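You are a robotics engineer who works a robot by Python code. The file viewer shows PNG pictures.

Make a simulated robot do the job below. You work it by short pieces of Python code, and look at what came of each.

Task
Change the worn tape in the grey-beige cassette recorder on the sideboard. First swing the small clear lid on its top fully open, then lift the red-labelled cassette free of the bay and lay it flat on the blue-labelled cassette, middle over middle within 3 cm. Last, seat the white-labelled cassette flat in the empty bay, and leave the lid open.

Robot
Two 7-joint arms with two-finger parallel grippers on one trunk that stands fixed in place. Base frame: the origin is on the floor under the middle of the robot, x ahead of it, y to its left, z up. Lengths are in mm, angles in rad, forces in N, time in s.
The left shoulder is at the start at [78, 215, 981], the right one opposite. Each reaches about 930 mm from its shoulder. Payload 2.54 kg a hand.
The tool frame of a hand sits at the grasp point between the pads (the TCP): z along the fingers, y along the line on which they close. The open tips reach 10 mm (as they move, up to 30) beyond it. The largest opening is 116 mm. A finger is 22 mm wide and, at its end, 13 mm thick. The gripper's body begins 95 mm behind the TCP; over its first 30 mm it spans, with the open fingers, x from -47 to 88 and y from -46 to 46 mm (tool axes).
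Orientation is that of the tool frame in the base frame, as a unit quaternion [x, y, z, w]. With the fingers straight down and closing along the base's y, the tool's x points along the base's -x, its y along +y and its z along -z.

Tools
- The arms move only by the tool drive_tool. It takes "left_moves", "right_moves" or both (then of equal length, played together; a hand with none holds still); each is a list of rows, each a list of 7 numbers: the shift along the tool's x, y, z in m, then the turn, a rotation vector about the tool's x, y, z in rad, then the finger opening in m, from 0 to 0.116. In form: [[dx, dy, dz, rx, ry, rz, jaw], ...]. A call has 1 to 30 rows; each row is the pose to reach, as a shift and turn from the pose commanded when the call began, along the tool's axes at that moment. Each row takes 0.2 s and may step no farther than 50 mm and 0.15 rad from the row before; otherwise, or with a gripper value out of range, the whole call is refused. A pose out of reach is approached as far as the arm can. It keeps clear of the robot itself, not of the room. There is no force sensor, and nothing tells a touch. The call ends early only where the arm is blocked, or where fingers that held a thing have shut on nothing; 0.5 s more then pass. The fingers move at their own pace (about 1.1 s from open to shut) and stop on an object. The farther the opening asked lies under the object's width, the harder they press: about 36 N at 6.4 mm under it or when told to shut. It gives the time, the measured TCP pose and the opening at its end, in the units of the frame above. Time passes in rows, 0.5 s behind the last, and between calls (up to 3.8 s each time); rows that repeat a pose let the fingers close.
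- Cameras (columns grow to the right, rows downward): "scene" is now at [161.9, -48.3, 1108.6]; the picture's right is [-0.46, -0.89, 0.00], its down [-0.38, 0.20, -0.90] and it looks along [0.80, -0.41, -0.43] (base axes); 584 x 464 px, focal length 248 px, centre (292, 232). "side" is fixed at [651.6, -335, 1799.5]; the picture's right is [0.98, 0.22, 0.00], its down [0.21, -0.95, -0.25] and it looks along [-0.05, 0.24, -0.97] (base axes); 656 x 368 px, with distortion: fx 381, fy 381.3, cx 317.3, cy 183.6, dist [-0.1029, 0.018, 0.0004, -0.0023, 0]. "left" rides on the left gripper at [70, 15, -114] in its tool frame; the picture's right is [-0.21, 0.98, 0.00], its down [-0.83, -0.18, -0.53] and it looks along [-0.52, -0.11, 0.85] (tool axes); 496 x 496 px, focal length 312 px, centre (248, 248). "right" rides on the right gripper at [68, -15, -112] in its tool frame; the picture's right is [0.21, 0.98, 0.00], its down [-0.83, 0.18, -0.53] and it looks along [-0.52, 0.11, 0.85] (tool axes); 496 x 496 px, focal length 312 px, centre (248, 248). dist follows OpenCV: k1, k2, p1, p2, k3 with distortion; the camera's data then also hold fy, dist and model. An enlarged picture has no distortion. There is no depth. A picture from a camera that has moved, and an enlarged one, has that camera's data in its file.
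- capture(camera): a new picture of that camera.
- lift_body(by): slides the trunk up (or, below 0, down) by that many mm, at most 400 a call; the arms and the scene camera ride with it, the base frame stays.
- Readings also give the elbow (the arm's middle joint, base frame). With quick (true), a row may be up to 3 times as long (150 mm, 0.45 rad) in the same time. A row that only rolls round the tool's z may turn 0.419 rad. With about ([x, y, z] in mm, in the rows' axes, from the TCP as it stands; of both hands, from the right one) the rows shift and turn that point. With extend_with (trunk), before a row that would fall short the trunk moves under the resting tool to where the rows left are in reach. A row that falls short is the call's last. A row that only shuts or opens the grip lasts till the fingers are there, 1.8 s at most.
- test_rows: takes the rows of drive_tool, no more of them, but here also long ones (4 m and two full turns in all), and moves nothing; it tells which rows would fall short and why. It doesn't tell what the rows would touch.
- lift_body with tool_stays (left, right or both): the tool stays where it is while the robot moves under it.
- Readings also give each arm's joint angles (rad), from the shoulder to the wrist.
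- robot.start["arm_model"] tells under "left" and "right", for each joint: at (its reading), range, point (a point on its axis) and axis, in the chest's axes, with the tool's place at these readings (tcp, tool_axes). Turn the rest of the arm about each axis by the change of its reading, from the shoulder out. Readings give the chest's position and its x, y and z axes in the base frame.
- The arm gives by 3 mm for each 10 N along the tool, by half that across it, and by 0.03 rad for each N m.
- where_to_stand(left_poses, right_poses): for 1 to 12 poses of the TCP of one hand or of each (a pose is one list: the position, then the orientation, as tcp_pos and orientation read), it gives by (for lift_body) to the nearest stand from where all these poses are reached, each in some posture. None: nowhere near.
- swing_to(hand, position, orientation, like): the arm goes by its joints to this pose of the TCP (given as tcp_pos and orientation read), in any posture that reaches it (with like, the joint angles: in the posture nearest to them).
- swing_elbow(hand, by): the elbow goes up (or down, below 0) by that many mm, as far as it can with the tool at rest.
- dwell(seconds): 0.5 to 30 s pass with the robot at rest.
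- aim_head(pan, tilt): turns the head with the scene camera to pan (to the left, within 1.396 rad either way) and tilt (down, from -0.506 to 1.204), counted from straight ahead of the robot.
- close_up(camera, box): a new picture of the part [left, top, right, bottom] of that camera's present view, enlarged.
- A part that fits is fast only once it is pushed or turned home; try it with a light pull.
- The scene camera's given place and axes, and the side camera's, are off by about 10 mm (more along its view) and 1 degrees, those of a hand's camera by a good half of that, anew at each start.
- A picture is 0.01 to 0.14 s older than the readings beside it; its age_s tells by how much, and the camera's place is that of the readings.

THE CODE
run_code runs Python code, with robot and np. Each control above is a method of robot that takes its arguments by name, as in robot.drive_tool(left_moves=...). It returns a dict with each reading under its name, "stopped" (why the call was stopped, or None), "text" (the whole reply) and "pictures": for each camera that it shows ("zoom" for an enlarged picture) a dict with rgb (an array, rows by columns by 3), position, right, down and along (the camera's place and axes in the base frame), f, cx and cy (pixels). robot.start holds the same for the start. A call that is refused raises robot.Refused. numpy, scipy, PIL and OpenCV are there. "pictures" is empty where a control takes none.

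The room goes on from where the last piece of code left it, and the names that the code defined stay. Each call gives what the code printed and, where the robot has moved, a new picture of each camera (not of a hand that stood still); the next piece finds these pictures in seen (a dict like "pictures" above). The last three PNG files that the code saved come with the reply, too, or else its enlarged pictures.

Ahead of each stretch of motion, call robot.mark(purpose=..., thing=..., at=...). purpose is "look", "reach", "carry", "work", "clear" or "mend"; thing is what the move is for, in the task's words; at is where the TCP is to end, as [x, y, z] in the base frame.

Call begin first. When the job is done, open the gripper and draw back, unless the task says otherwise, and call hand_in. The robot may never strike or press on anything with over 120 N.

Request:
begin()

```text
The code runs in /workdir/runs/start0.
time_s: 0.0
left_tcp_pos: [322.3, 84.6, 1097.3]
left_orientation: [0.0, 1.0, -0.001, 0.0]
left_grip_width: 116.1
left_joint angles: [2.227, 0.56, -1.197, 1.85, -0.754, 2.011, -1.546]
left_elbow: [315.4, 384.7, 1173.9]
right_tcp_pos: [393.5, -277.2, 1101.6]
right_orientation: [0.001, 1.0, 0.0, 0.001]
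right_grip_width: 115.9
right_joint angles: [-0.089, 2.368, 0.663, 1.728, -0.67, 1.815, -2.545]
right_elbow: [114.7, -449.1, 1238.4]
trunk travel left (down, up): [-218.0, 71.0]
chest position: [49.3, -1.0, 981.8]
chest axes: [[1.0, 0.0, 0.0], [0.0, 1.0, 0.0], [0.0, 0.0, 1.0]]
head pan, tilt: [-0.475, 0.445]
at 0 s; pictures: scene, right, left, side
```

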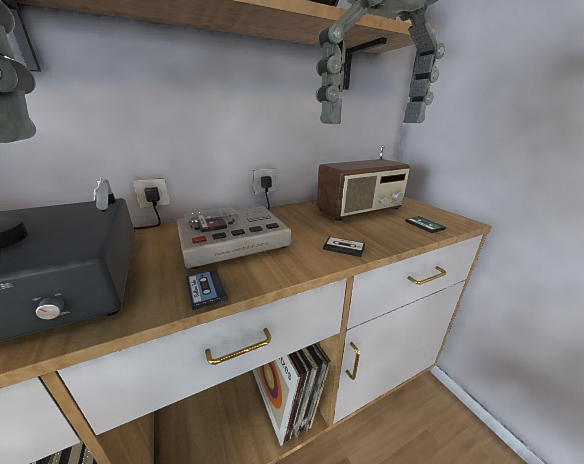

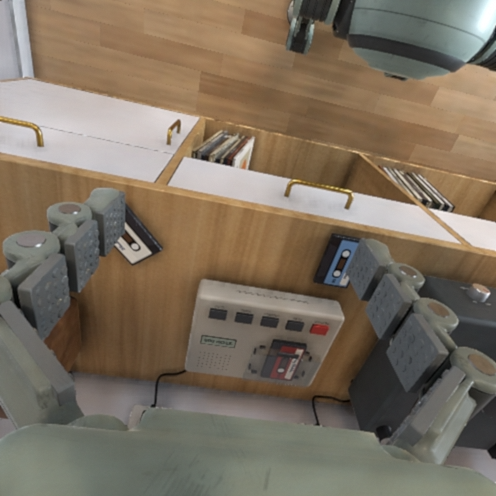

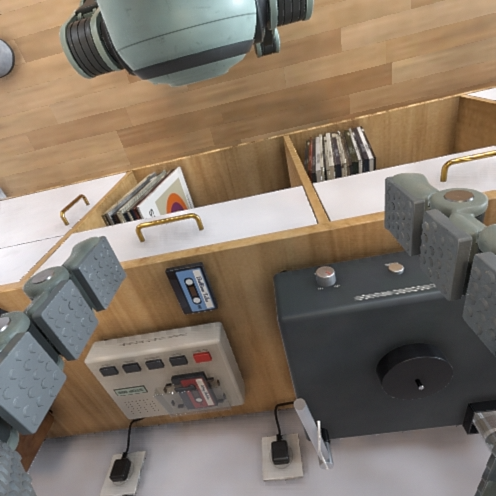

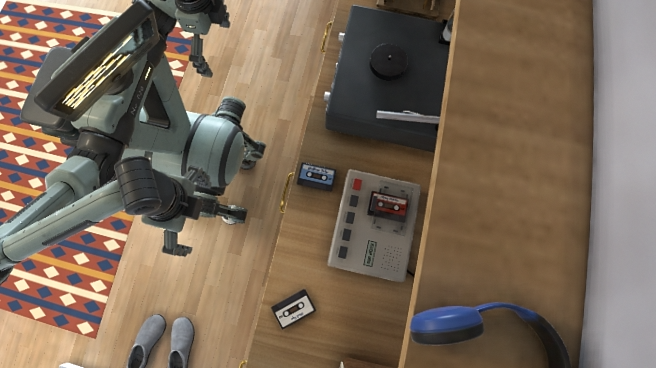

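```python
from PIL import Image
import json
S=robot.start
print(S.keys())
print(S['arm_model'])
for k,v in S['pictures'].items():
    print(k,{a:b for a,b in v.items() if a!='rgb'})
r=robot.close_up(camera='side',box=[320,160,430,290]); z1=r['pictures']['zoom']; print({a:b for a,b in z1.items() if a!='rgb'}, z1['rgb'].shape)
r=robot.close_up(camera='scene',box=[170,190,270,270]); z2=r['pictures']['zoom']
r=robot.close_up(camera='right',box=[235,315,325,405]); z3=r['pictures']['zoom']
```

```text
dict_keys(['stopped', 'text', 'time_s', 'left_tcp_pos', 'left_orientation', 'left_grip_width', 'left_joint angles', 'left_elbow', 'right_tcp_pos', 'right_orientation', 'right_grip_width', 'right_joint angles', 'right_elbow', 'trunk travel left (down, up)', 'chest position', 'chest axes', 'head pan, tilt', 'pictures', 'arm_model'])
{'left': {'at': [2.22739, 0.56112, -1.19782, 1.84953, -0.75416, 2.00992, -1.54706], 'range': [[-1.15192, 2.96706], [-0.40143, 2.56563], [-2.56563, 2.56563], [0.03491, 2.51327], [-2.86234, 2.86234], [-2.00713, 2.00713], [-3.00197, 3.00197]], 'point': [[30.0, 150.6, 0.0], [30.0, 215.0, 0.0], [100.4, 270.9, 54.3], [268.1, 385.5, 192.7], [279.7, 292.9, 252.2], [274.8, 83.8, 350.7], [274.8, 83.8, 295.7]], 'axis': [[0.0, -1.0, 0.0], [-0.6104, 0.0, 0.7921], [-0.6707, -0.5321, -0.5168], [0.722, -0.3085, -0.6193], [0.021, 0.9045, -0.426], [0.9997, -0.0232, 0.0001], [-0.0001, 0.0009, 1.0]], 'slides': [False, False, False, False, False, False, False], 'tcp': [274.9, 83.6, 115.7], 'tool_axes': [[-1.0, -0.0005, -0.0001], [-0.0005, 1.0, -0.0009], [0.0001, -0.0009, -1.0]]}, 'right': {'at': [-0.08884, 2.36911, 0.6634, 1.7277, -0.67038, 1.81479, -2.54399], 'range': [[-1.15192, 2.96706], [-0.40143, 2.56563], [-2.56563, 2.56563], [0.03491, 2.51327], [-2.86234, 2.86234],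 [-2.00713, 2.00713], [-3.00197, 3.00197]], 'point': [[30.0, -150.6, 0.0], [30.0, -215.0, 0.0], [36.7, -288.3, 74.9], [68.7, -450.4, 256.8], [159.9, -403.6, 298.4], [345.5, -277.7, 354.5], [345.5, -277.7, 299.5]], 'axis': [[0.0, -1.0, 0.0], [-0.9961, 0.0, 0.0887], [0.0635, -0.6979, 0.7134], [-0.5647, 0.5643, 0.6023], [0.8028, 0.5447, 0.2424], [-0.5613, 0.8276, -0.0005], [0.0011, 0.0001, -1.0]], 'slides': [False, False, False, False, False, False, False], 'tcp': [345.7, -277.6, 119.5], 'tool_axes': [[-1.0, 0.0017, -0.0011], [0.0017, 1.0, 0.0001], [0.0011, 0.0001, -1.0]]}}
scene {'position': array([ 161.9,  -48.3, 1108.6]), 'right': array([-0.4571, -0.8894,  0.    ]), 'down': array([-0.3832,  0.1969, -0.9024]), 'along': array([ 0.8027, -0.4125, -0.4308]), 'f': 247.7, 'cx': 292.0, 'cy': 232.0, 'age_s': 0.101}
right {'position': array([ 324.6, -293.7, 1212.1]), 'right': array([-2.133e-01,  9.770e-01, -4.000e-04]), 'down': array([0.8245, 0.1801, 0.5364]), 'along': array([ 0.5242,  0.1141, -0.844 ]), 'f': 312.0, 'cx': 248.0, 'cy': 248.0, 'age_s': 0.091}
left {'position': array([ 252.2,   98.8, 1213. ]), 'right': array([ 2.143e-01,  9.768e-01, -8.000e-04]), 'down': array([ 0.826 , -0.1807,  0.534 ]), 'along': array([ 0.5214, -0.115 , -0.8455]), 'f': 312.0, 'cx': 248.0, 'cy': 248.0, 'age_s': 0.105}
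side {'position': array([ 651.6, -335. , 1799.5]), 'right': array([0.9761, 0.2174, 0.    ]), 'down': array([ 0.2106, -0.9453, -0.2493]), 'along': array([-0.0542,  0.2434, -0.9684]), 'f': 381.0, 'cx': 317.3, 'cy': 183.6, 'fy': 381.3, 'dist': array([-0.1029,  0.018 ,  0.0004, -0.0023,  0.    ]), 'model': 'radial', 'age_s': 0.1}
{'position': array([ 651.6, -335. , 1799.5]), 'right': array([0.9761, 0.2174, 0.    ]), 'down': array([ 0.2106, -0.9453, -0.2493]), 'along': array([-0.0542,  0.2434, -0.9684]), 'f': 1075.4, 'cx': 161.8, 'cy': 67.4, 'age_s': 0.1} (373, 656, 3)
at 0 s; pictures: 002_zoom.png, 003_zoom.png, 004_zoom.png
```

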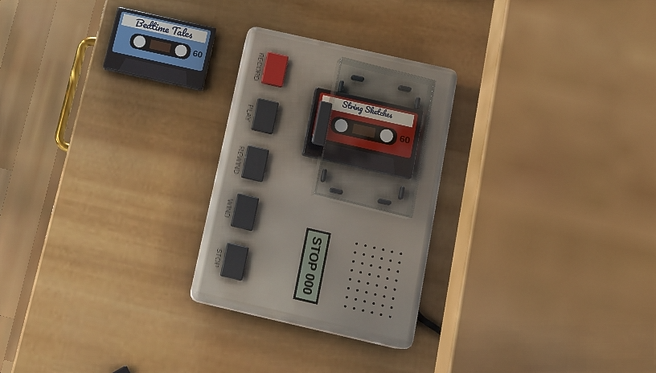

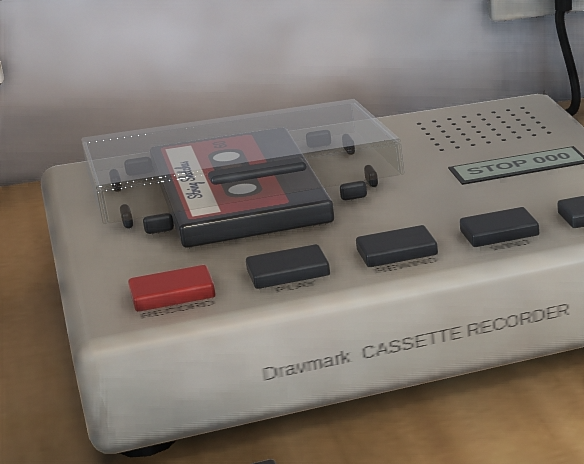

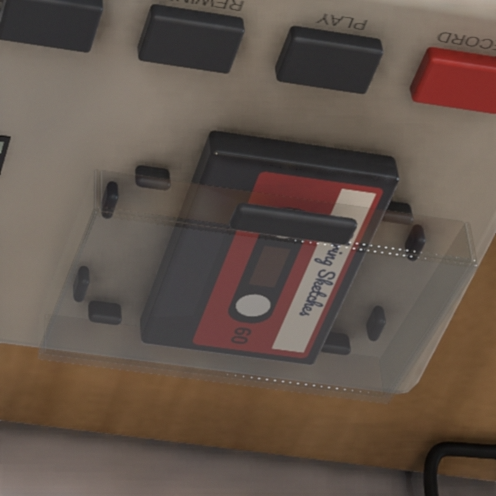

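```python
r=robot.close_up(camera='side',box=[355,175,425,237]); z4=r['pictures']['zoom']; print({a:b for a,b in z4.items() if a!='rgb'}, z4['rgb'].shape)
r=robot.close_up(camera='scene',box=[180,195,244,245]); z5=r['pictures']['zoom']
r=robot.close_up(camera='left',box=[148,355,232,430]); z6=r['pictures']['zoom']
```

```text
{'position': array([ 651.6, -335. , 1799.5]), 'right': array([0.9761, 0.2174, 0.    ]), 'down': array([ 0.2106, -0.9453, -0.2493]), 'along': array([-0.0542,  0.2434, -0.9684]), 'f': 2267.5, 'cx': -108.9, 'cy': 51.6, 'age_s': 0.1} (373, 656, 3)
at 0 s; pictures: 005_zoom.png, 006_zoom.png, 007_zoom.png
```

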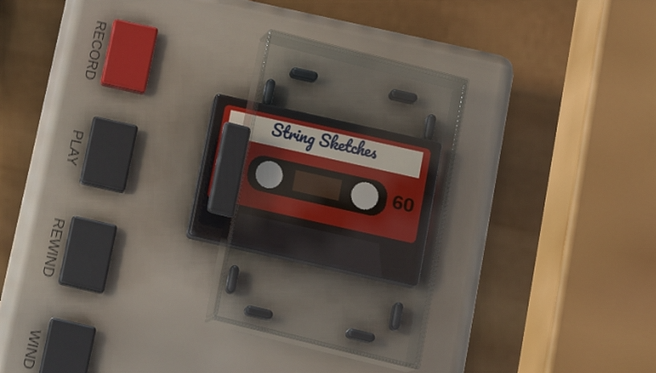

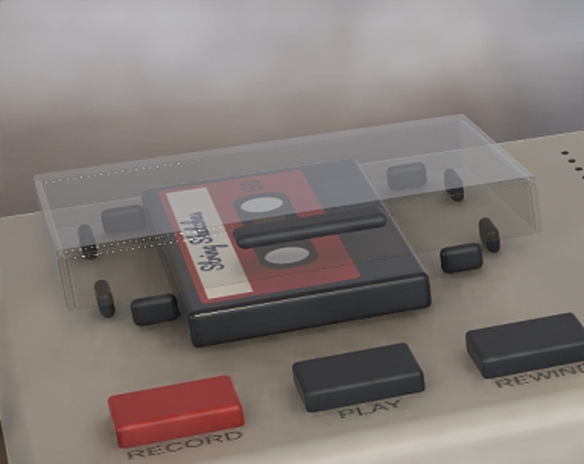

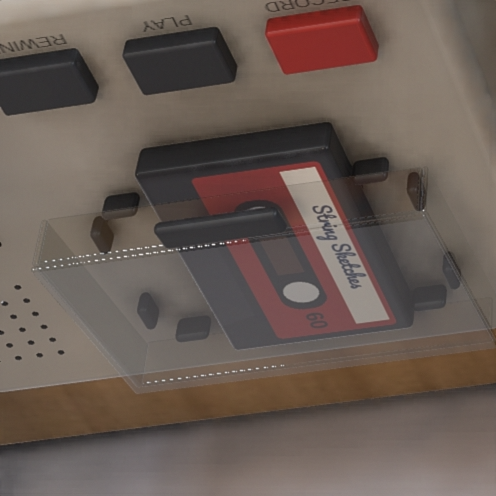

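```python
import cv2
from scipy.spatial.transform import Rotation as Rot
from scipy.optimize import least_squares
np.set_printoptions(precision=3,suppress=True,linewidth=150)
def ray(c,uv):
    u,v=uv
    if 'dist' in c and c['dist'] is not None:
        K=np.array([[c['f'],0,c['cx']],[0,c.get('fy',c['f']),c['cy']],[0,0,1]])
        x,y=cv2.undistortPoints(np.array([[[u,v]]],float),K,np.array(c['dist'],float))[0,0]
    else:
        x=(u-c['cx'])/c['f']; y=(v-c['cy'])/c.get('fy',c['f'])
    d=x*np.array(c['right'])+y*np.array(c['down'])+np.array(c['along'])
    return np.array(c['position'],float),d/np.linalg.norm(d)
def proj(c,P):
    d=np.array(P,float)-c['position']
    z=d@c['along']
    return np.stack([c['cx']+c['f']*(d@c['right'])/z,c['cy']+c['f']*(d@c['down'])/z],-1)
def tri(obs):
    A=np.zeros((3,3));b=np.zeros(3);R=[]
    for c,uv in obs:
        o,d=ray(c,uv);M=np.eye(3)-np.outer(d,d);A+=M;b+=M@o;R.append((o,M))
    P=np.linalg.solve(A,b)
    return P,np.array([np.linalg.norm(M@(P-o)) for o,M in R])
def onz(c,uv,z):
    o,d=ray(c,uv);return o+d*(z-o[2])/d[2]
pts={
'hub_back':[(z4,(364,195)),(z5,(262,204)),(z3,(253,305)),(z6,(301,292))],
'peg_FL':[(z4,(270,91)),(z5,(154,303)),(z6,(372,170))],
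'peg_FR':[(z4,(232,278)),(z5,(462,251)),(z3,(152,180)),(z6,(121,208))],
'peg_BR':[(z4,(396,315)),(z5,(406,168)),(z3,(104,316)),(z6,(193,332))],
'tab':[(z4,(229,169)),(z5,(310,222)),(z3,(294,224)),(z6,(220,226))],
'record':[(z4,(131,56)),(z5,(177,401)),(z6,(323,46))],
}
for k,o in pts.items(): print(k,*tri(o))
r=robot.close_up(camera='side',box=[282,145,352,207]); zb_side=r['pictures']['zoom']
r=robot.close_up(camera='side',box=[258,278,328,340]); zw_side=r['pictures']['zoom']
r=robot.close_up(camera='scene',box=[295,205,393,283]); zw_scene=r['pictures']['zoom']
```

```text
hub_back [ 804.327 -123.997  853.724] [ 9.369 10.394  8.955  3.918]
peg_FL [757.976 -85.265 851.404] [7.353 9.686 8.719]
peg_FR [ 755.944 -170.254  848.558] [9.974 9.803 8.383 4.198]
peg_BR [ 826.254 -170.395  849.236] [ 9.431 10.415  8.566  4.019]
tab [ 744.325 -128.812  868.592] [ 9.635 10.418  9.124  4.416]
record [696.595 -82.562 850.793] [7.217 8.923 8.4  ]
at 0 s; pictures: 008_zoom.png, 009_zoom.png, 010_zoom.png
```

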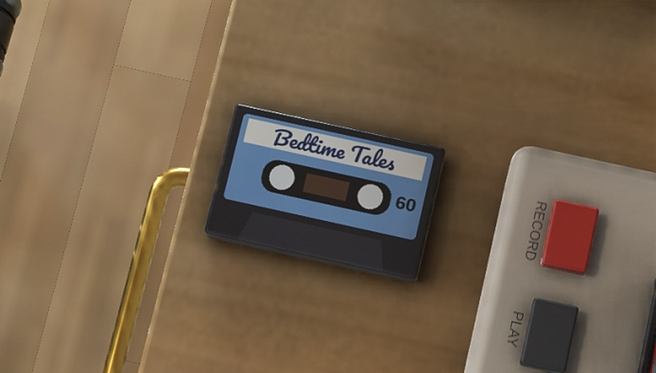

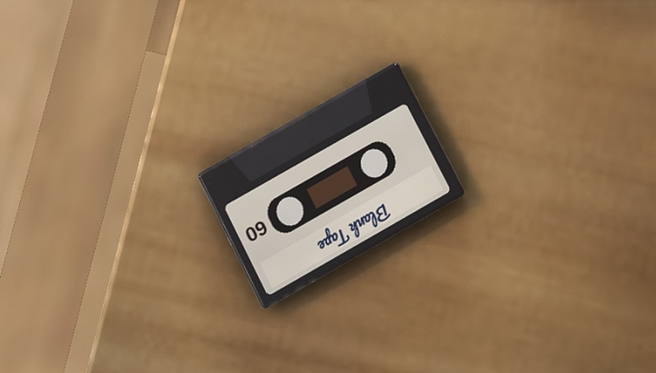

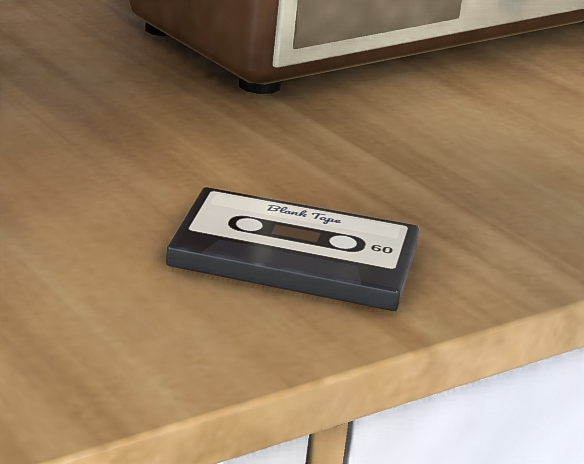

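```python
r=robot.close_up(camera='scene',box=[168,255,248,319]); zb_scene=r['pictures']['zoom']
r=robot.close_up(camera='left',box=[148,245,232,329]); zb_left=r['pictures']['zoom']
r=robot.close_up(camera='right',box=[295,220,379,304]); zb_right=r['pictures']['zoom']
```

```text
at 0 s; pictures: 011_zoom.png, 012_zoom.png, 013_zoom.png
```

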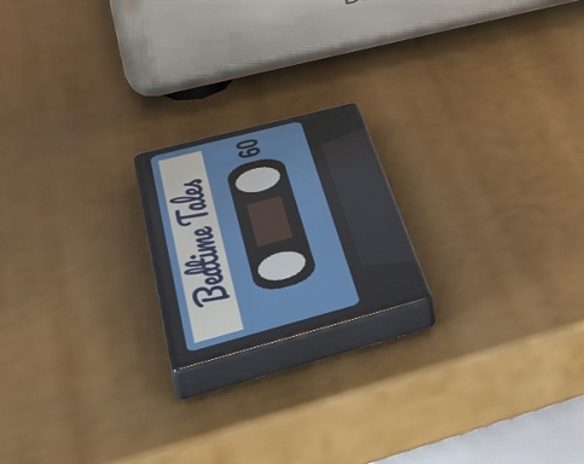

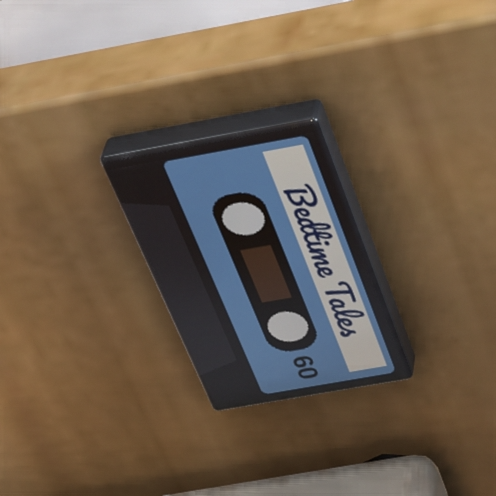

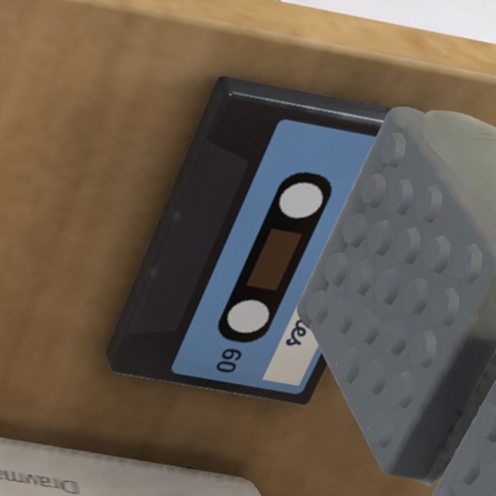

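```python
r=robot.close_up(camera='scene',box=[170,185,300,285]); zr_scene=r['pictures']['zoom']
r=robot.close_up(camera='left',box=[80,290,250,460]); zr_left=r['pictures']['zoom']
r=robot.close_up(camera='right',box=[180,250,350,420]); zr_right=r['pictures']['zoom']
```

```text
at 0 s; pictures: 014_zoom.png, 015_zoom.png, 016_zoom.png
```

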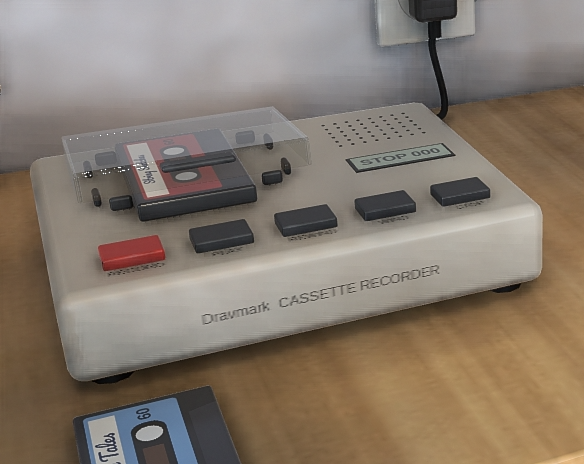

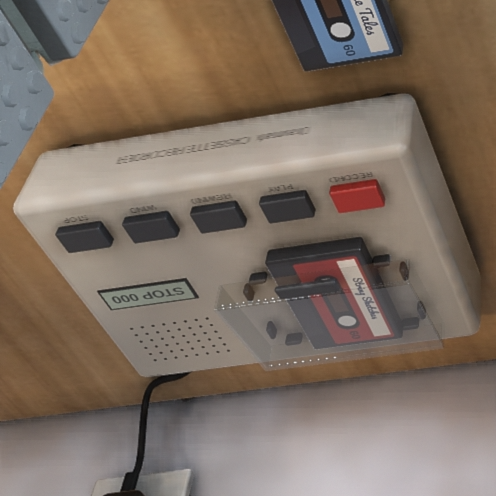

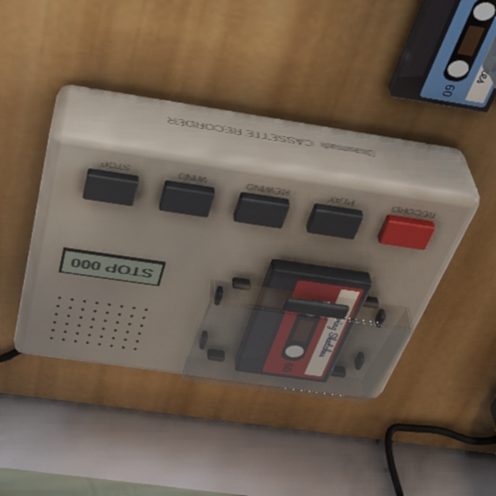

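```python
r=robot.close_up(camera='right',box=[80,180,180,280]); zw_right=r['pictures']['zoom']
r=robot.close_up(camera='scene',box=[290,0,470,140]); zf_scene=r['pictures']['zoom']
r=robot.close_up(camera='side',box=[110,140,270,270]); zf_side=r['pictures']['zoom']
```

```text
at 0 s; pictures: 017_zoom.png, 018_zoom.png, 019_zoom.png
```

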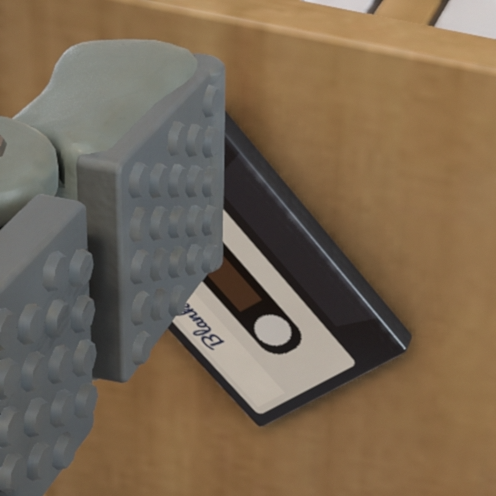

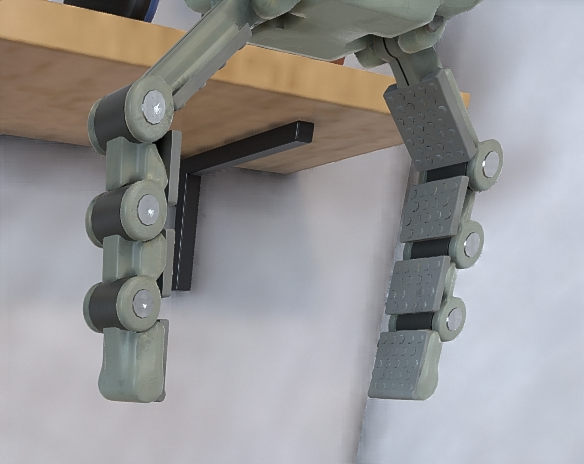

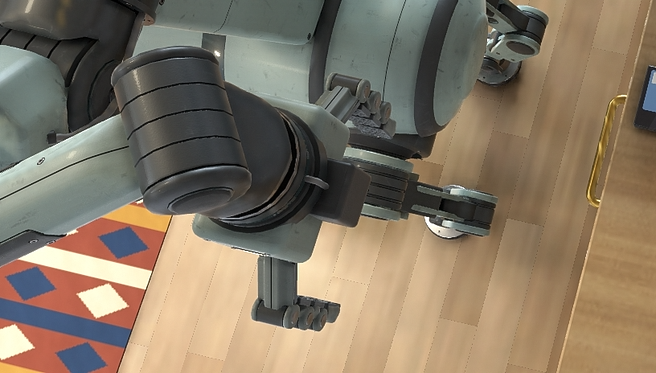

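```python
def tag(c,n): c['cam']=n; return c
for c in (z1,z4,zb_side,zw_side,zf_side,S['pictures']['side']): tag(c,'side')
for c in (z2,z5,zw_scene,zb_scene,zr_scene,zf_scene,S['pictures']['scene']): tag(c,'scene')
for c in (z3,zb_right,zr_right,zw_right,S['pictures']['right']): tag(c,'right')
for c in (z6,zb_left,zr_left,S['pictures']['left']): tag(c,'left')
def blob(c,uv,rad=35,tol=None):
    g=cv2.GaussianBlur(c['rgb'].astype(np.float32).min(2),(0,0),0.7)
    u,v=int(round(uv[0])),int(round(uv[1]))
    x0,y0=max(0,u-rad),max(0,v-rad)
    w=g[y0:v+rad+1,x0:u+rad+1]
    th=(g[v,u]+np.percentile(w,8))/2 if tol is None else g[v,u]-tol
    n,l=cv2.connectedComponents((w>th).astype(np.uint8))
    m=l==l[v-y0,u-x0]; ys,xs=np.nonzero(m)
    return (xs.mean()+x0+0.5,ys.mean()+y0+0.5)
def B(c,uv,rad=35):
    p=blob(c,uv,rad)
    if np.hypot(p[0]-uv[0],p[1]-uv[1])>4: print('blob far',uv,p); return (c,uv)
    return (c,p)
P0=S['pictures']
OBS={
'r_hub_back':[B(z4,(364,195)),B(z5,(262,204)),B(z3,(253,305)),B(z6,(301,292))],
'r_hub_front':[B(z4,(269,175)),(z5,(288,255))],
'b_hub_front':[B(zb_side,(282,178)),B(zb_scene,(282,266)),B(zb_left,(243,218)),B(zb_right,(301,200))],
'b_hub_back':[B(zb_side,(370,196)),B(zb_scene,(257,180)),B(zb_left,(288,326)),B(zb_right,(248,316))],
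'w_hub_back':[B(zw_side,(375,163)),B(zw_scene,(250,224)),B(zw_right,(273,330))],
'w_hub_front':[B(zw_side,(290,210)),B(zw_scene,(344,242))],
'disp_FL':[(z1,(304.5,227)),(zr_scene,(358.5,173.5)),(zr_left,(186,277.5)),(zr_right,(166,261))],
'disp_FR':[(z1,(293,299)),(zr_scene,(456,155.5)),(zr_left,(97.5,290)),(zr_right,(63.5,247.5))],
'disp_BR':[(z1,(319,304.5)),(zr_scene,(441,142.5)),(zr_left,(110,310.5)),(zr_right,(59,273))],
'disp_BL':[(z1,(330.5,233)),(zr_scene,(345.5,159)),(zr_left,(200,298)),(zr_right,(159,286))],
'record':[(z4,(131.5,55.5)),(z5,(174,400)),(z6,(325.5,47)),(zr_right,(406,234))],
}
PRI={'scene':(7,12,0.012),'side':(7,12,0.012),'left':(3.5,6,0.007),'right':(3.5,6,0.007)}
CAL={k:np.zeros(6) for k in PRI}
def cor(c,cal=None):
    e=(cal or CAL)[c['cam']]
    Rm=np.stack([c['right'],c['down'],c['along']],1)
    R2=Rm@Rot.from_rotvec(e[3:]).as_matrix()
    d=dict(c); d['position']=c['position']+Rm@e[:3]; d['right'],d['down'],d['along']=R2.T
    return d
def tric(obs): return tri([(cor(c),uv) for c,uv in obs])
def BA(OBS,extra=None,verbose=True,sig=0.0007):
    names=list(OBS); cams=list(PRI)
    x0=np.concatenate([CAL[k] for k in cams]+[tric(OBS[n])[0] for n in names])
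    def unpack(x):
        return {k:x[6*i:6*i+6] for i,k in enumerate(cams)},{n:x[24+3*i:27+3*i] for i,n in enumerate(names)}
    def res(x,detail=False):
        cal,P=unpack(x); r=[];D={}
        for k in cams:
            a,b,g=PRI[k]; r+=list(cal[k]/np.array([a,a,b,g,g,g]))
        cache={}
        for n in names:
            D[n]=[]
            for c,uv in OBS[n]:
                if id(c) not in cache: cache[id(c)]=cor(c,cal)
                cc=cache[id(c)]
                o,d=ray(cc,uv); v=P[n]-o; L=np.linalg.norm(v); e=v/L-d
                s=np.hypot(sig,0.25/L)
                r+=[e@cc['right']/s,e@cc['down']/s,e@cc['along']/s]; D[n].append(np.linalg.norm(e)*L)
        if extra: r+=list(extra(cal,P))
        return D if detail else np.array(r)
    s=least_squares(res,x0,x_scale='jac',loss='soft_l1',f_scale=2.)
    cal,P=unpack(s.x); CAL.update(cal)
    cov=np.linalg.inv(s.jac.T@s.jac); sd=np.sqrt(np.diag(cov))
    if verbose:
        for k in cams: print(k,cal[k])
        D=res(s.x,True)
        for i,n in enumerate(names): print(n,P[n].round(1),'sd',sd[24+3*i:27+3*i].round(1),'res',np.round(D[n],1))
    return P
def extra(cal,P):
    r=[]
    for n in ('b_hub_back','w_hub_back','w_hub_front'): r.append((P[n][2]-P['b_hub_front'][2])/0.3)
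    for n in ('disp_FR','disp_BR','disp_BL'): r.append((P[n][2]-P['disp_FL'][2])/0.3)
    return r
P=BA(OBS,extra)
for a in 'rbw': print(a,P[a+'_hub_back']-P[a+'_hub_front'],np.linalg.norm(P[a+'_hub_back']-P[a+'_hub_front']))
```

```text
scene [ 2.983 12.976 -5.659  0.003 -0.011 -0.015]
side [-1.582  1.727 -2.722 -0.004 -0.008 -0.004]
left [-0.394  2.132 12.444 -0.003  0.     0.003]
right [  1.917   1.018 -14.922   0.004   0.008   0.006]
r_hub_back [ 800.9 -120.7  850.4] sd [7.2 3.6 7.1] res [0.3 0.3 0.4 0.1]
r_hub_front [ 759.7 -120.9  850. ] sd [6.7 3.5 7. ] res [0.1 0. ]
b_hub_front [559.4 -69.8 794.1] sd [5.1 3.1 7.3] res [0.3 0.2 0.2 0.1]
b_hub_back [600.9 -69.8 794.2] sd [5.5 3.2 7.3] res [0.3 0.1 0.2 0.1]
w_hub_back [ 617.2 -411.3  794.2] sd [5.8 5.  7.3] res [0.2 0.2 0.1]
w_hub_front [ 586.5 -438.9  794.1] sd [5.6 5.3 7.3] res [0.1 0. ]
disp_FL [ 746.4 -216.1  839.9] sd [6.6 3.7 7.1] res [0.6 0.7 0.6 0.3]
disp_FR [ 747.8 -279.3  839.8] sd [6.7 4.1 7.1] res [0.4 0.2 0.4 0.1]
disp_BR [ 770.6 -279.1  840. ] sd [6.9 4.2 7.1] res [0.5 0.6 1.4 0.2]
disp_BL [ 769.9 -215.9  839.9] sd [6.9 3.8 7.1] res [0.6 0.1 0.4 0.2]
record [692.3 -80.7 843.4] sd [6.1 3.3 6.9] res [0.  0.8 0.6 1. ]
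r [41.235  0.234  0.414] 41.238034057130484
b [41.464  0.025  0.009] 41.464183824229075
w [30.78  27.578  0.013] 41.32745841892791
at 0 s; pictures: none, as the robot has not moved
```

```python
def zoom(cam,box):
    c=robot.close_up(camera=cam,box=[int(b) for b in box])['pictures']['zoom']; return tag(c,cam)
fR1=zoom('right',[70,180,154,264]); fR2=zoom('right',[325,228,409,312])
fL1=zoom('left',[55,230,139,314]); fL2=zoom('left',[365,168,459,262])
def mont(cs,name,s=1):
    ims=[cv2.resize(c['rgb'] if isinstance(c,dict) else c,None,fx=s,fy=s,interpolation=cv2.INTER_CUBIC) for c in cs]
    h=max(i.shape[0] for i in ims)
    ims=[np.pad(i,((0,h-i.shape[0]),(0,0),(0,0))) for i in ims]
    Image.fromarray(np.hstack(ims)).save(name)
mont([fR1,fR2],'a.png');mont([fL1,fL2],'b.png')
fS=zoom('scene',[312,60,440,160]); mont([fS],'c.png',2)
```

```text
at 0 s; pictures: a.png, b.png, c.png
```

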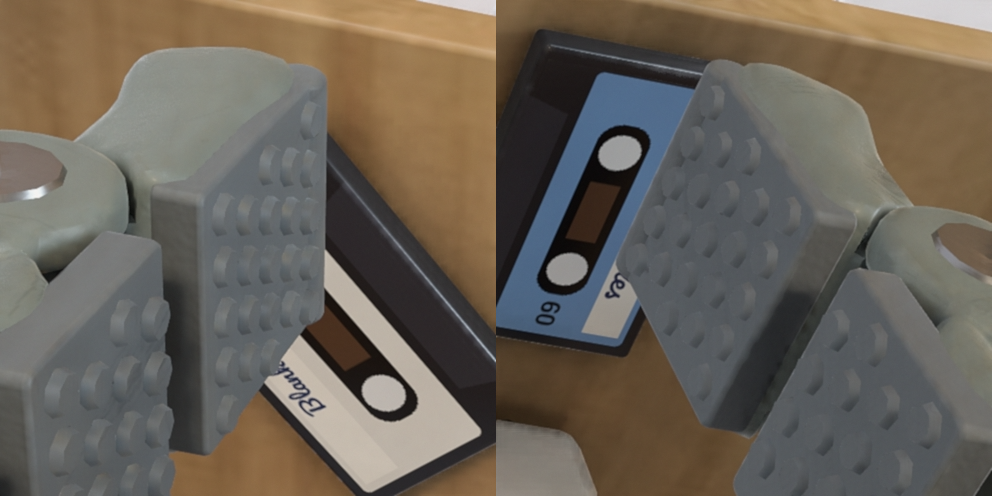

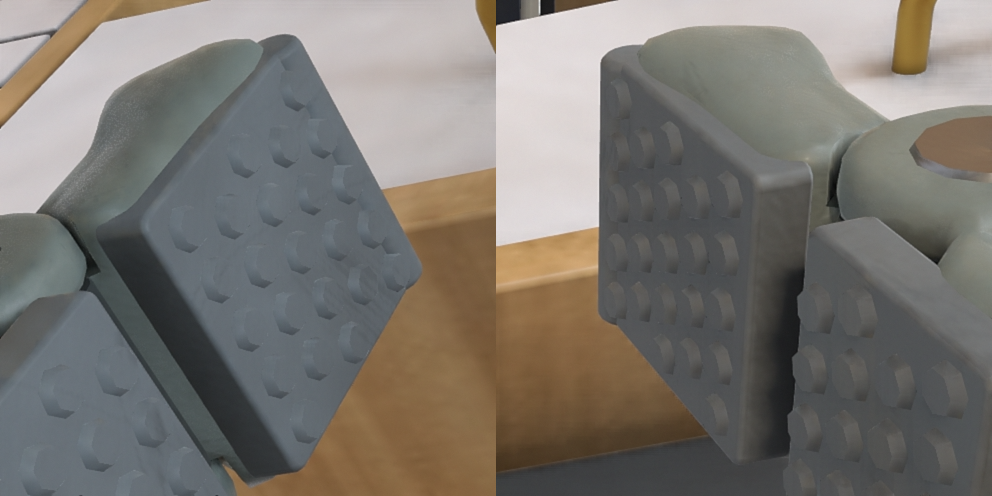

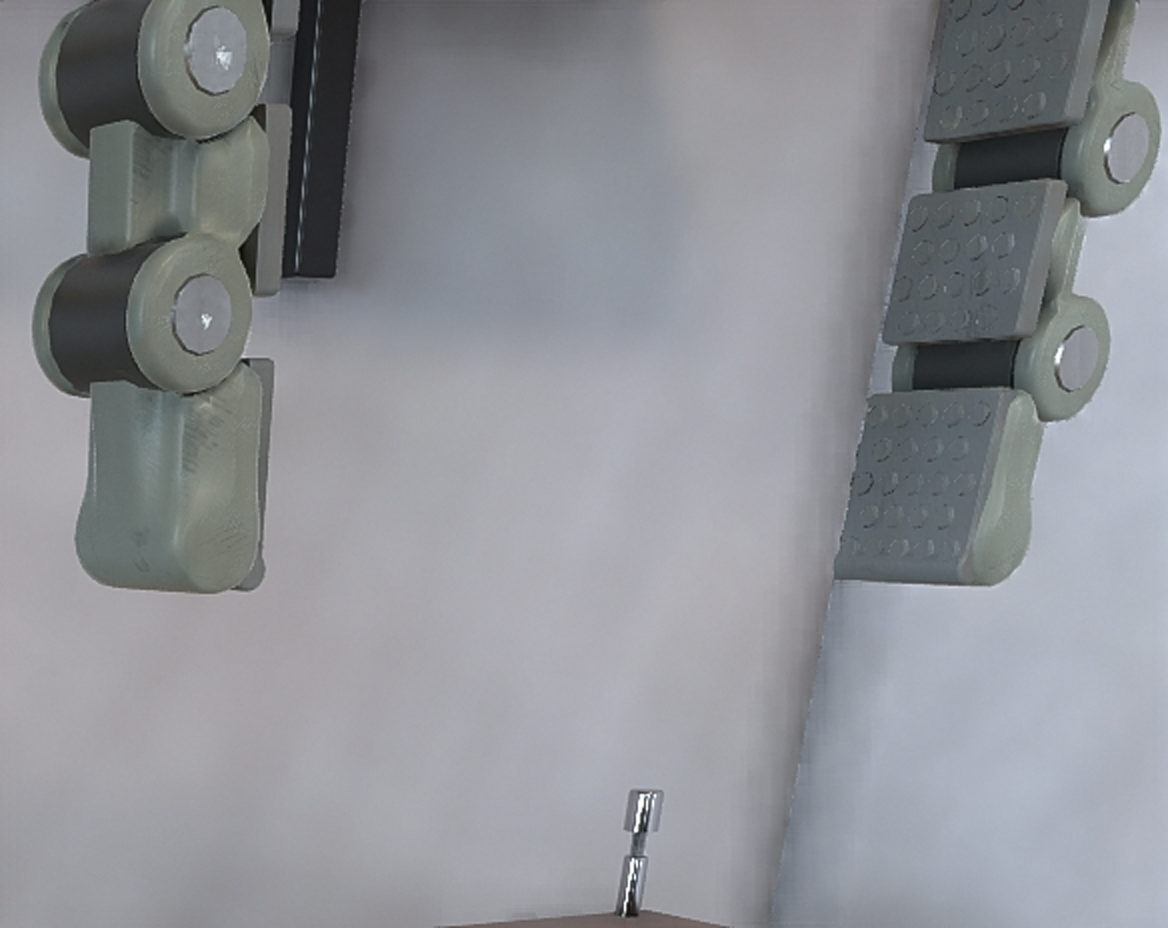

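```python
def pose(r,h): return np.array(r[h+'_tcp_pos'],float),Rot.from_quat(r[h+'_orientation'])
FING=[] # cam, uv, hand, sx, sy, tip
for c,h,sy,L in [(fR1,'right',-1,[(325,70),(325,316),(203,192),(209,456)]),(fR2,'right',1,[(212,60),(120,263),(323,220),(207,429)]),
                 (fL1,'left',-1,[(296,34),(424,271),(139,222),(299,473)]),(fL2,'left',1,[(105,52),(103,314),(257,180),(241,466)]),
                 (fS,'right',-1,[(480.5,291),(416.5,289),(500.5,195.5),(434,197)]),(fS,'right',1,[(131,294),None,(137,179.5),None])]:
    for uv,(sx,tip) in zip(L,[(1,1),(-1,1),(1,0),(-1,0)]):
        if uv: FING.append((c,uv,h,sx,sy,tip))
PRI={'scene':(8,20,0.012),'side':(8,20,0.012),'left':(4,12,0.007),'right':(4,12,0.007)}
CAL={k:np.concatenate([CAL[k][:6],[0]]) for k in PRI}
def cor(c,cal=None):
    e=(cal or CAL)[c['cam']]
    Rm=np.stack([c['right'],c['down'],c['along']],1)
    R2=Rm@Rot.from_rotvec(e[3:6]).as_matrix()
    d=dict(c); d['position']=c['position']+Rm@e[:3]; d['right'],d['down'],d['along']=R2.T
    d['f']=c['f']*(1+e[6])
    if 'fy' in c: d['fy']=c['fy']*(1+e[6])
    return d
FG=np.array([11.,58.5,10.,-13.])
def BA(OBS,extra=None,verbose=True,sig=0.0007,fsig=0.004):
    global FG
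    names=list(OBS); cams=list(PRI)
    x0=np.concatenate([CAL[k] for k in cams]+[FG]+[tric(OBS[n])[0] for n in names])
    def unpack(x):
        return {k:x[7*i:7*i+7] for i,k in enumerate(cams)},x[28:32],{n:x[32+3*i:35+3*i] for i,n in enumerate(names)}
    def res(x,detail=False):
        cal,fg,P=unpack(x); r=[];D={}
        for k in cams:
            a,b,g=PRI[k]; r+=list(cal[k]/np.array([a,a,b,g,g,g,fsig]))
        r+=[(fg[0]-11)/1,(fg[1]-58.4)/0.6,(fg[2]-10)/1.]
        cache={}
        def add(c,uv,X,n,s0=0.25):
            if id(c) not in cache: cache[id(c)]=cor(c,cal)
            cc=cache[id(c)]
            o,d=ray(cc,uv); v=X-o; L=np.linalg.norm(v); e=v/L-d
            s=np.hypot(sig,s0/L)
            r.extend([e@cc['right']/s,e@cc['down']/s,e@cc['along']/s]); D.setdefault(n,[]).append(np.linalg.norm(e)*L)
        for n in names:
            for c,uv in OBS[n]: add(c,uv,P[n],n)
        for c,uv,h,sx,sy,tip in FING:
            p,R=HP[h]; add(c,uv,p+R@np.array([sx*fg[0],sy*fg[1],fg[2] if tip else fg[3]]),'fing',0.4)
        if extra: r+=list(extra(cal,P))
        return D if detail else np.array(r)
    s=least_squares(res,x0,x_scale='jac',loss='soft_l1',f_scale=2.)
    cal,FG,P=unpack(s.x); CAL.update(cal)
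    cov=np.linalg.inv(s.jac.T@s.jac); sd=np.sqrt(np.diag(cov))
    if verbose:
        for k in cams: print(k,cal[k][:3],cal[k][3:]*1000)
        D=res(s.x,True); print('finger',FG,np.round(D['fing'],1))
        for i,n in enumerate(names): print(n,P[n].round(1),'sd',sd[32+3*i:35+3*i].round(1),'res',np.round(D[n],1))
    return P
HP={h:(pose(S,h)[0],pose(S,h)[1].as_matrix()) for h in ('left','right')}
P=BA(OBS,extra)
for a in 'rbw': print(a,P[a+'_hub_back']-P[a+'_hub_front'],np.linalg.norm(P[a+'_hub_back']-P[a+'_hub_front']))
```

```text
scene [ 4.015 13.284 -9.368] [ -0.71  -12.048 -16.866  -0.507]
side [-1.288  1.957 -9.87 ] [-3.342 -7.763 -5.12  -0.412]
left [ 3.392  0.382 11.835] [-1.532 -2.45   2.681 -0.527]
right [  2.296   3.389 -16.671] [11.659  6.934  4.897 -1.787]
finger [ 10.917  58.763  10.017 -13.437] [0.2 0.8 0.5 0.6 0.5 0.3 0.5 0.4 0.3 0.6 0.3 0.4 0.3 0.5 0.3 0.6 0.1 0.1 0.1 0.1 0.3 0.6]
r_hub_back [ 803.8 -119.6  846.1] sd [3.9 1.3 3.1] res [0.1 0.3 0.2 0.2]
r_hub_front [ 762.2 -119.8  846. ] sd [3.6 1.3 3. ] res [0. 0.]
b_hub_front [559.7 -68.3 790. ] sd [2.4 1.1 2.7] res [0.2 0.1 0.1 0.1]
b_hub_back [601.5 -68.2 790. ] sd [2.6 1.1 2.8] res [0.3 0.1 0.1 0.1]
w_hub_back [ 618.4 -413.9  790. ] sd [2.8 2.4 2.8] res [0.1 0.  0. ]
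w_hub_front [ 587.2 -441.7  790. ] sd [2.8 2.7 2.7] res [0. 0.]
disp_FL [ 748.9 -216.1  835.7] sd [3.5 1.5 3. ] res [0.7 0.6 0.5 0.3]
disp_FR [ 750.3 -280.   835.6] sd [3.6 1.8 3. ] res [0.3 0.2 0.5 0.2]
disp_BR [ 773.4 -279.8  835.8] sd [3.7 1.8 3. ] res [0.5 0.6 1.5 0.2]
disp_BL [ 772.5 -215.8  835.7] sd [3.7 1.5 3. ] res [0.5 0.1 0.4 0.3]
record [694.  -79.2 839.5] sd [3.1 1.2 2.8] res [0.1 0.9 0.6 1. ]
r [41.63   0.173  0.128] 41.63035968885281
b [41.804  0.021 -0.007] 41.80362280491737
w [31.24  27.856  0.002] 41.85606408114946
at 0 s; pictures: none, as the robot has not moved
```

```python
def enh(c,g=0.75):
    a=(c['rgb'] if isinstance(c,dict) else c).astype(np.float32)/255
    lo,hi=np.percentile(a,0.3),np.percentile(a,99.5)
    return (np.clip((a-lo)/(hi-lo),0,1)**g*255).astype(np.uint8)
mont([enh(z5)],'a.png',2);mont([enh(z3)],'b.png',2);mont([enh(z6)],'c.png',2)
```

```text
at 0 s; pictures: a.png, b.png, c.png
```

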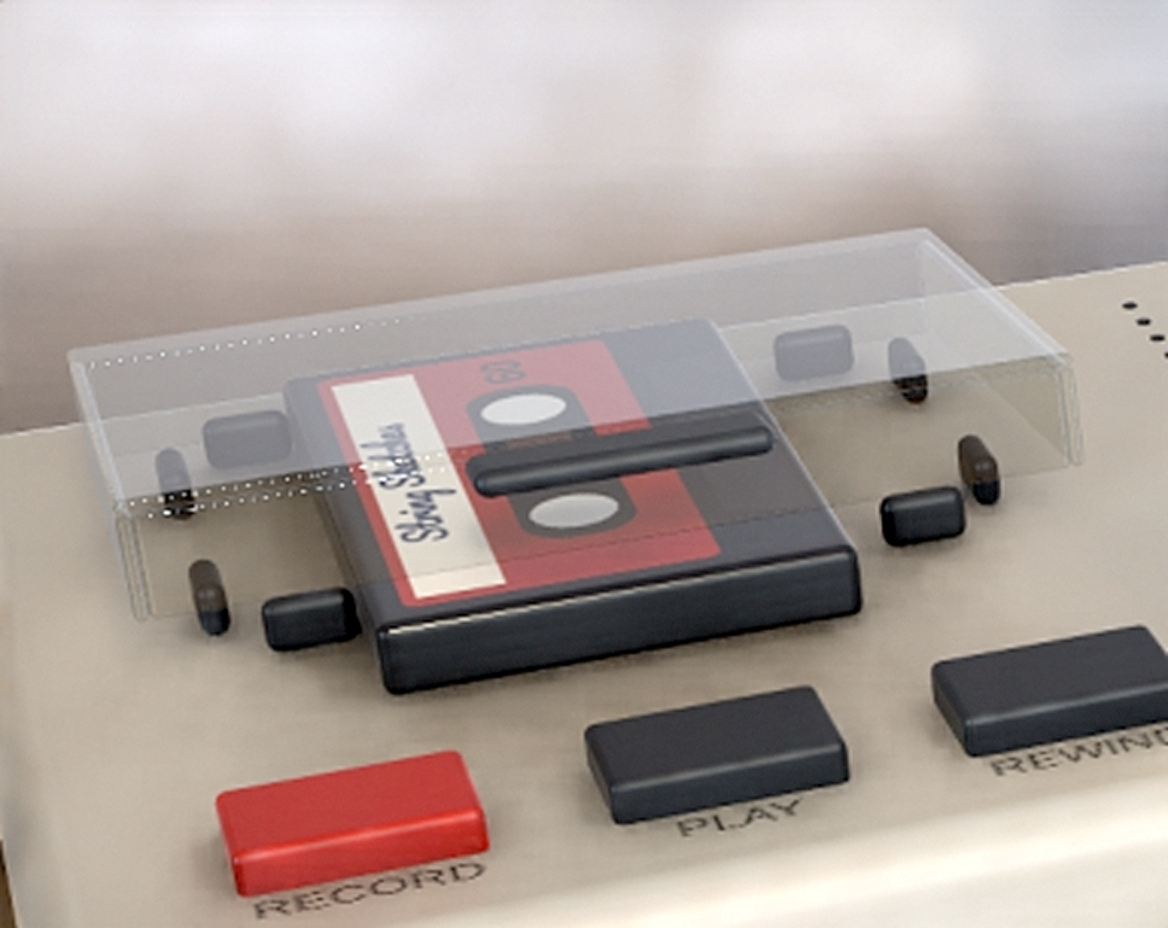

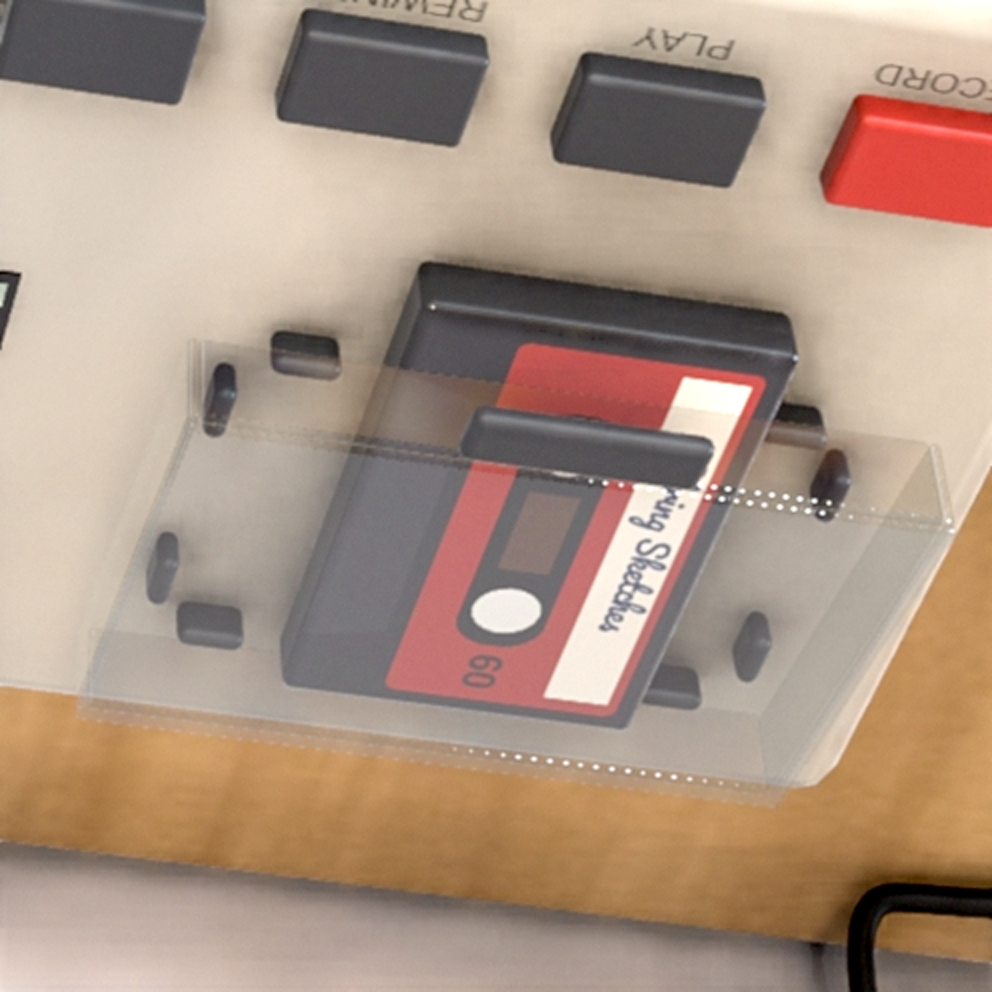

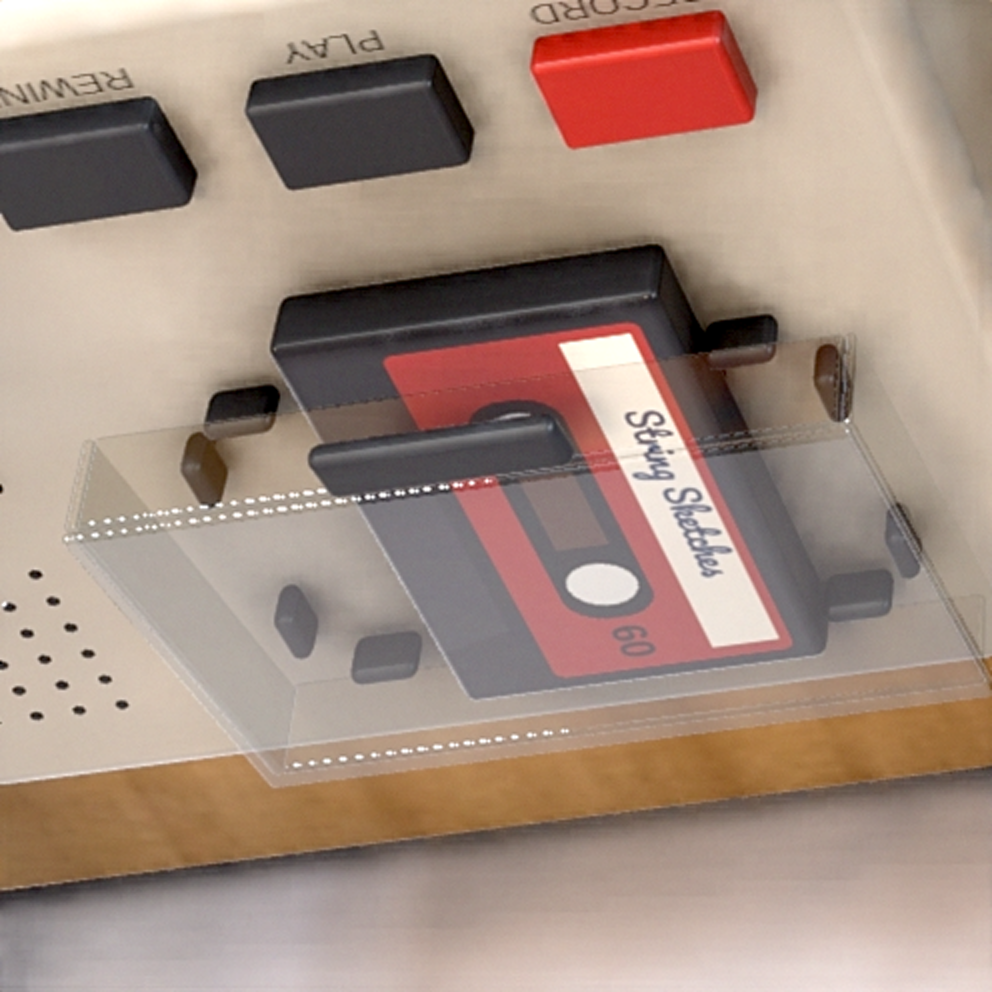

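```python
mont([enh(z4)],'a.png',2);mont([P0['scene']],'b.png',2);mont([P0['side']],'c.png',2)
```

```text
at 0 s; pictures: a.png, b.png, c.png
```

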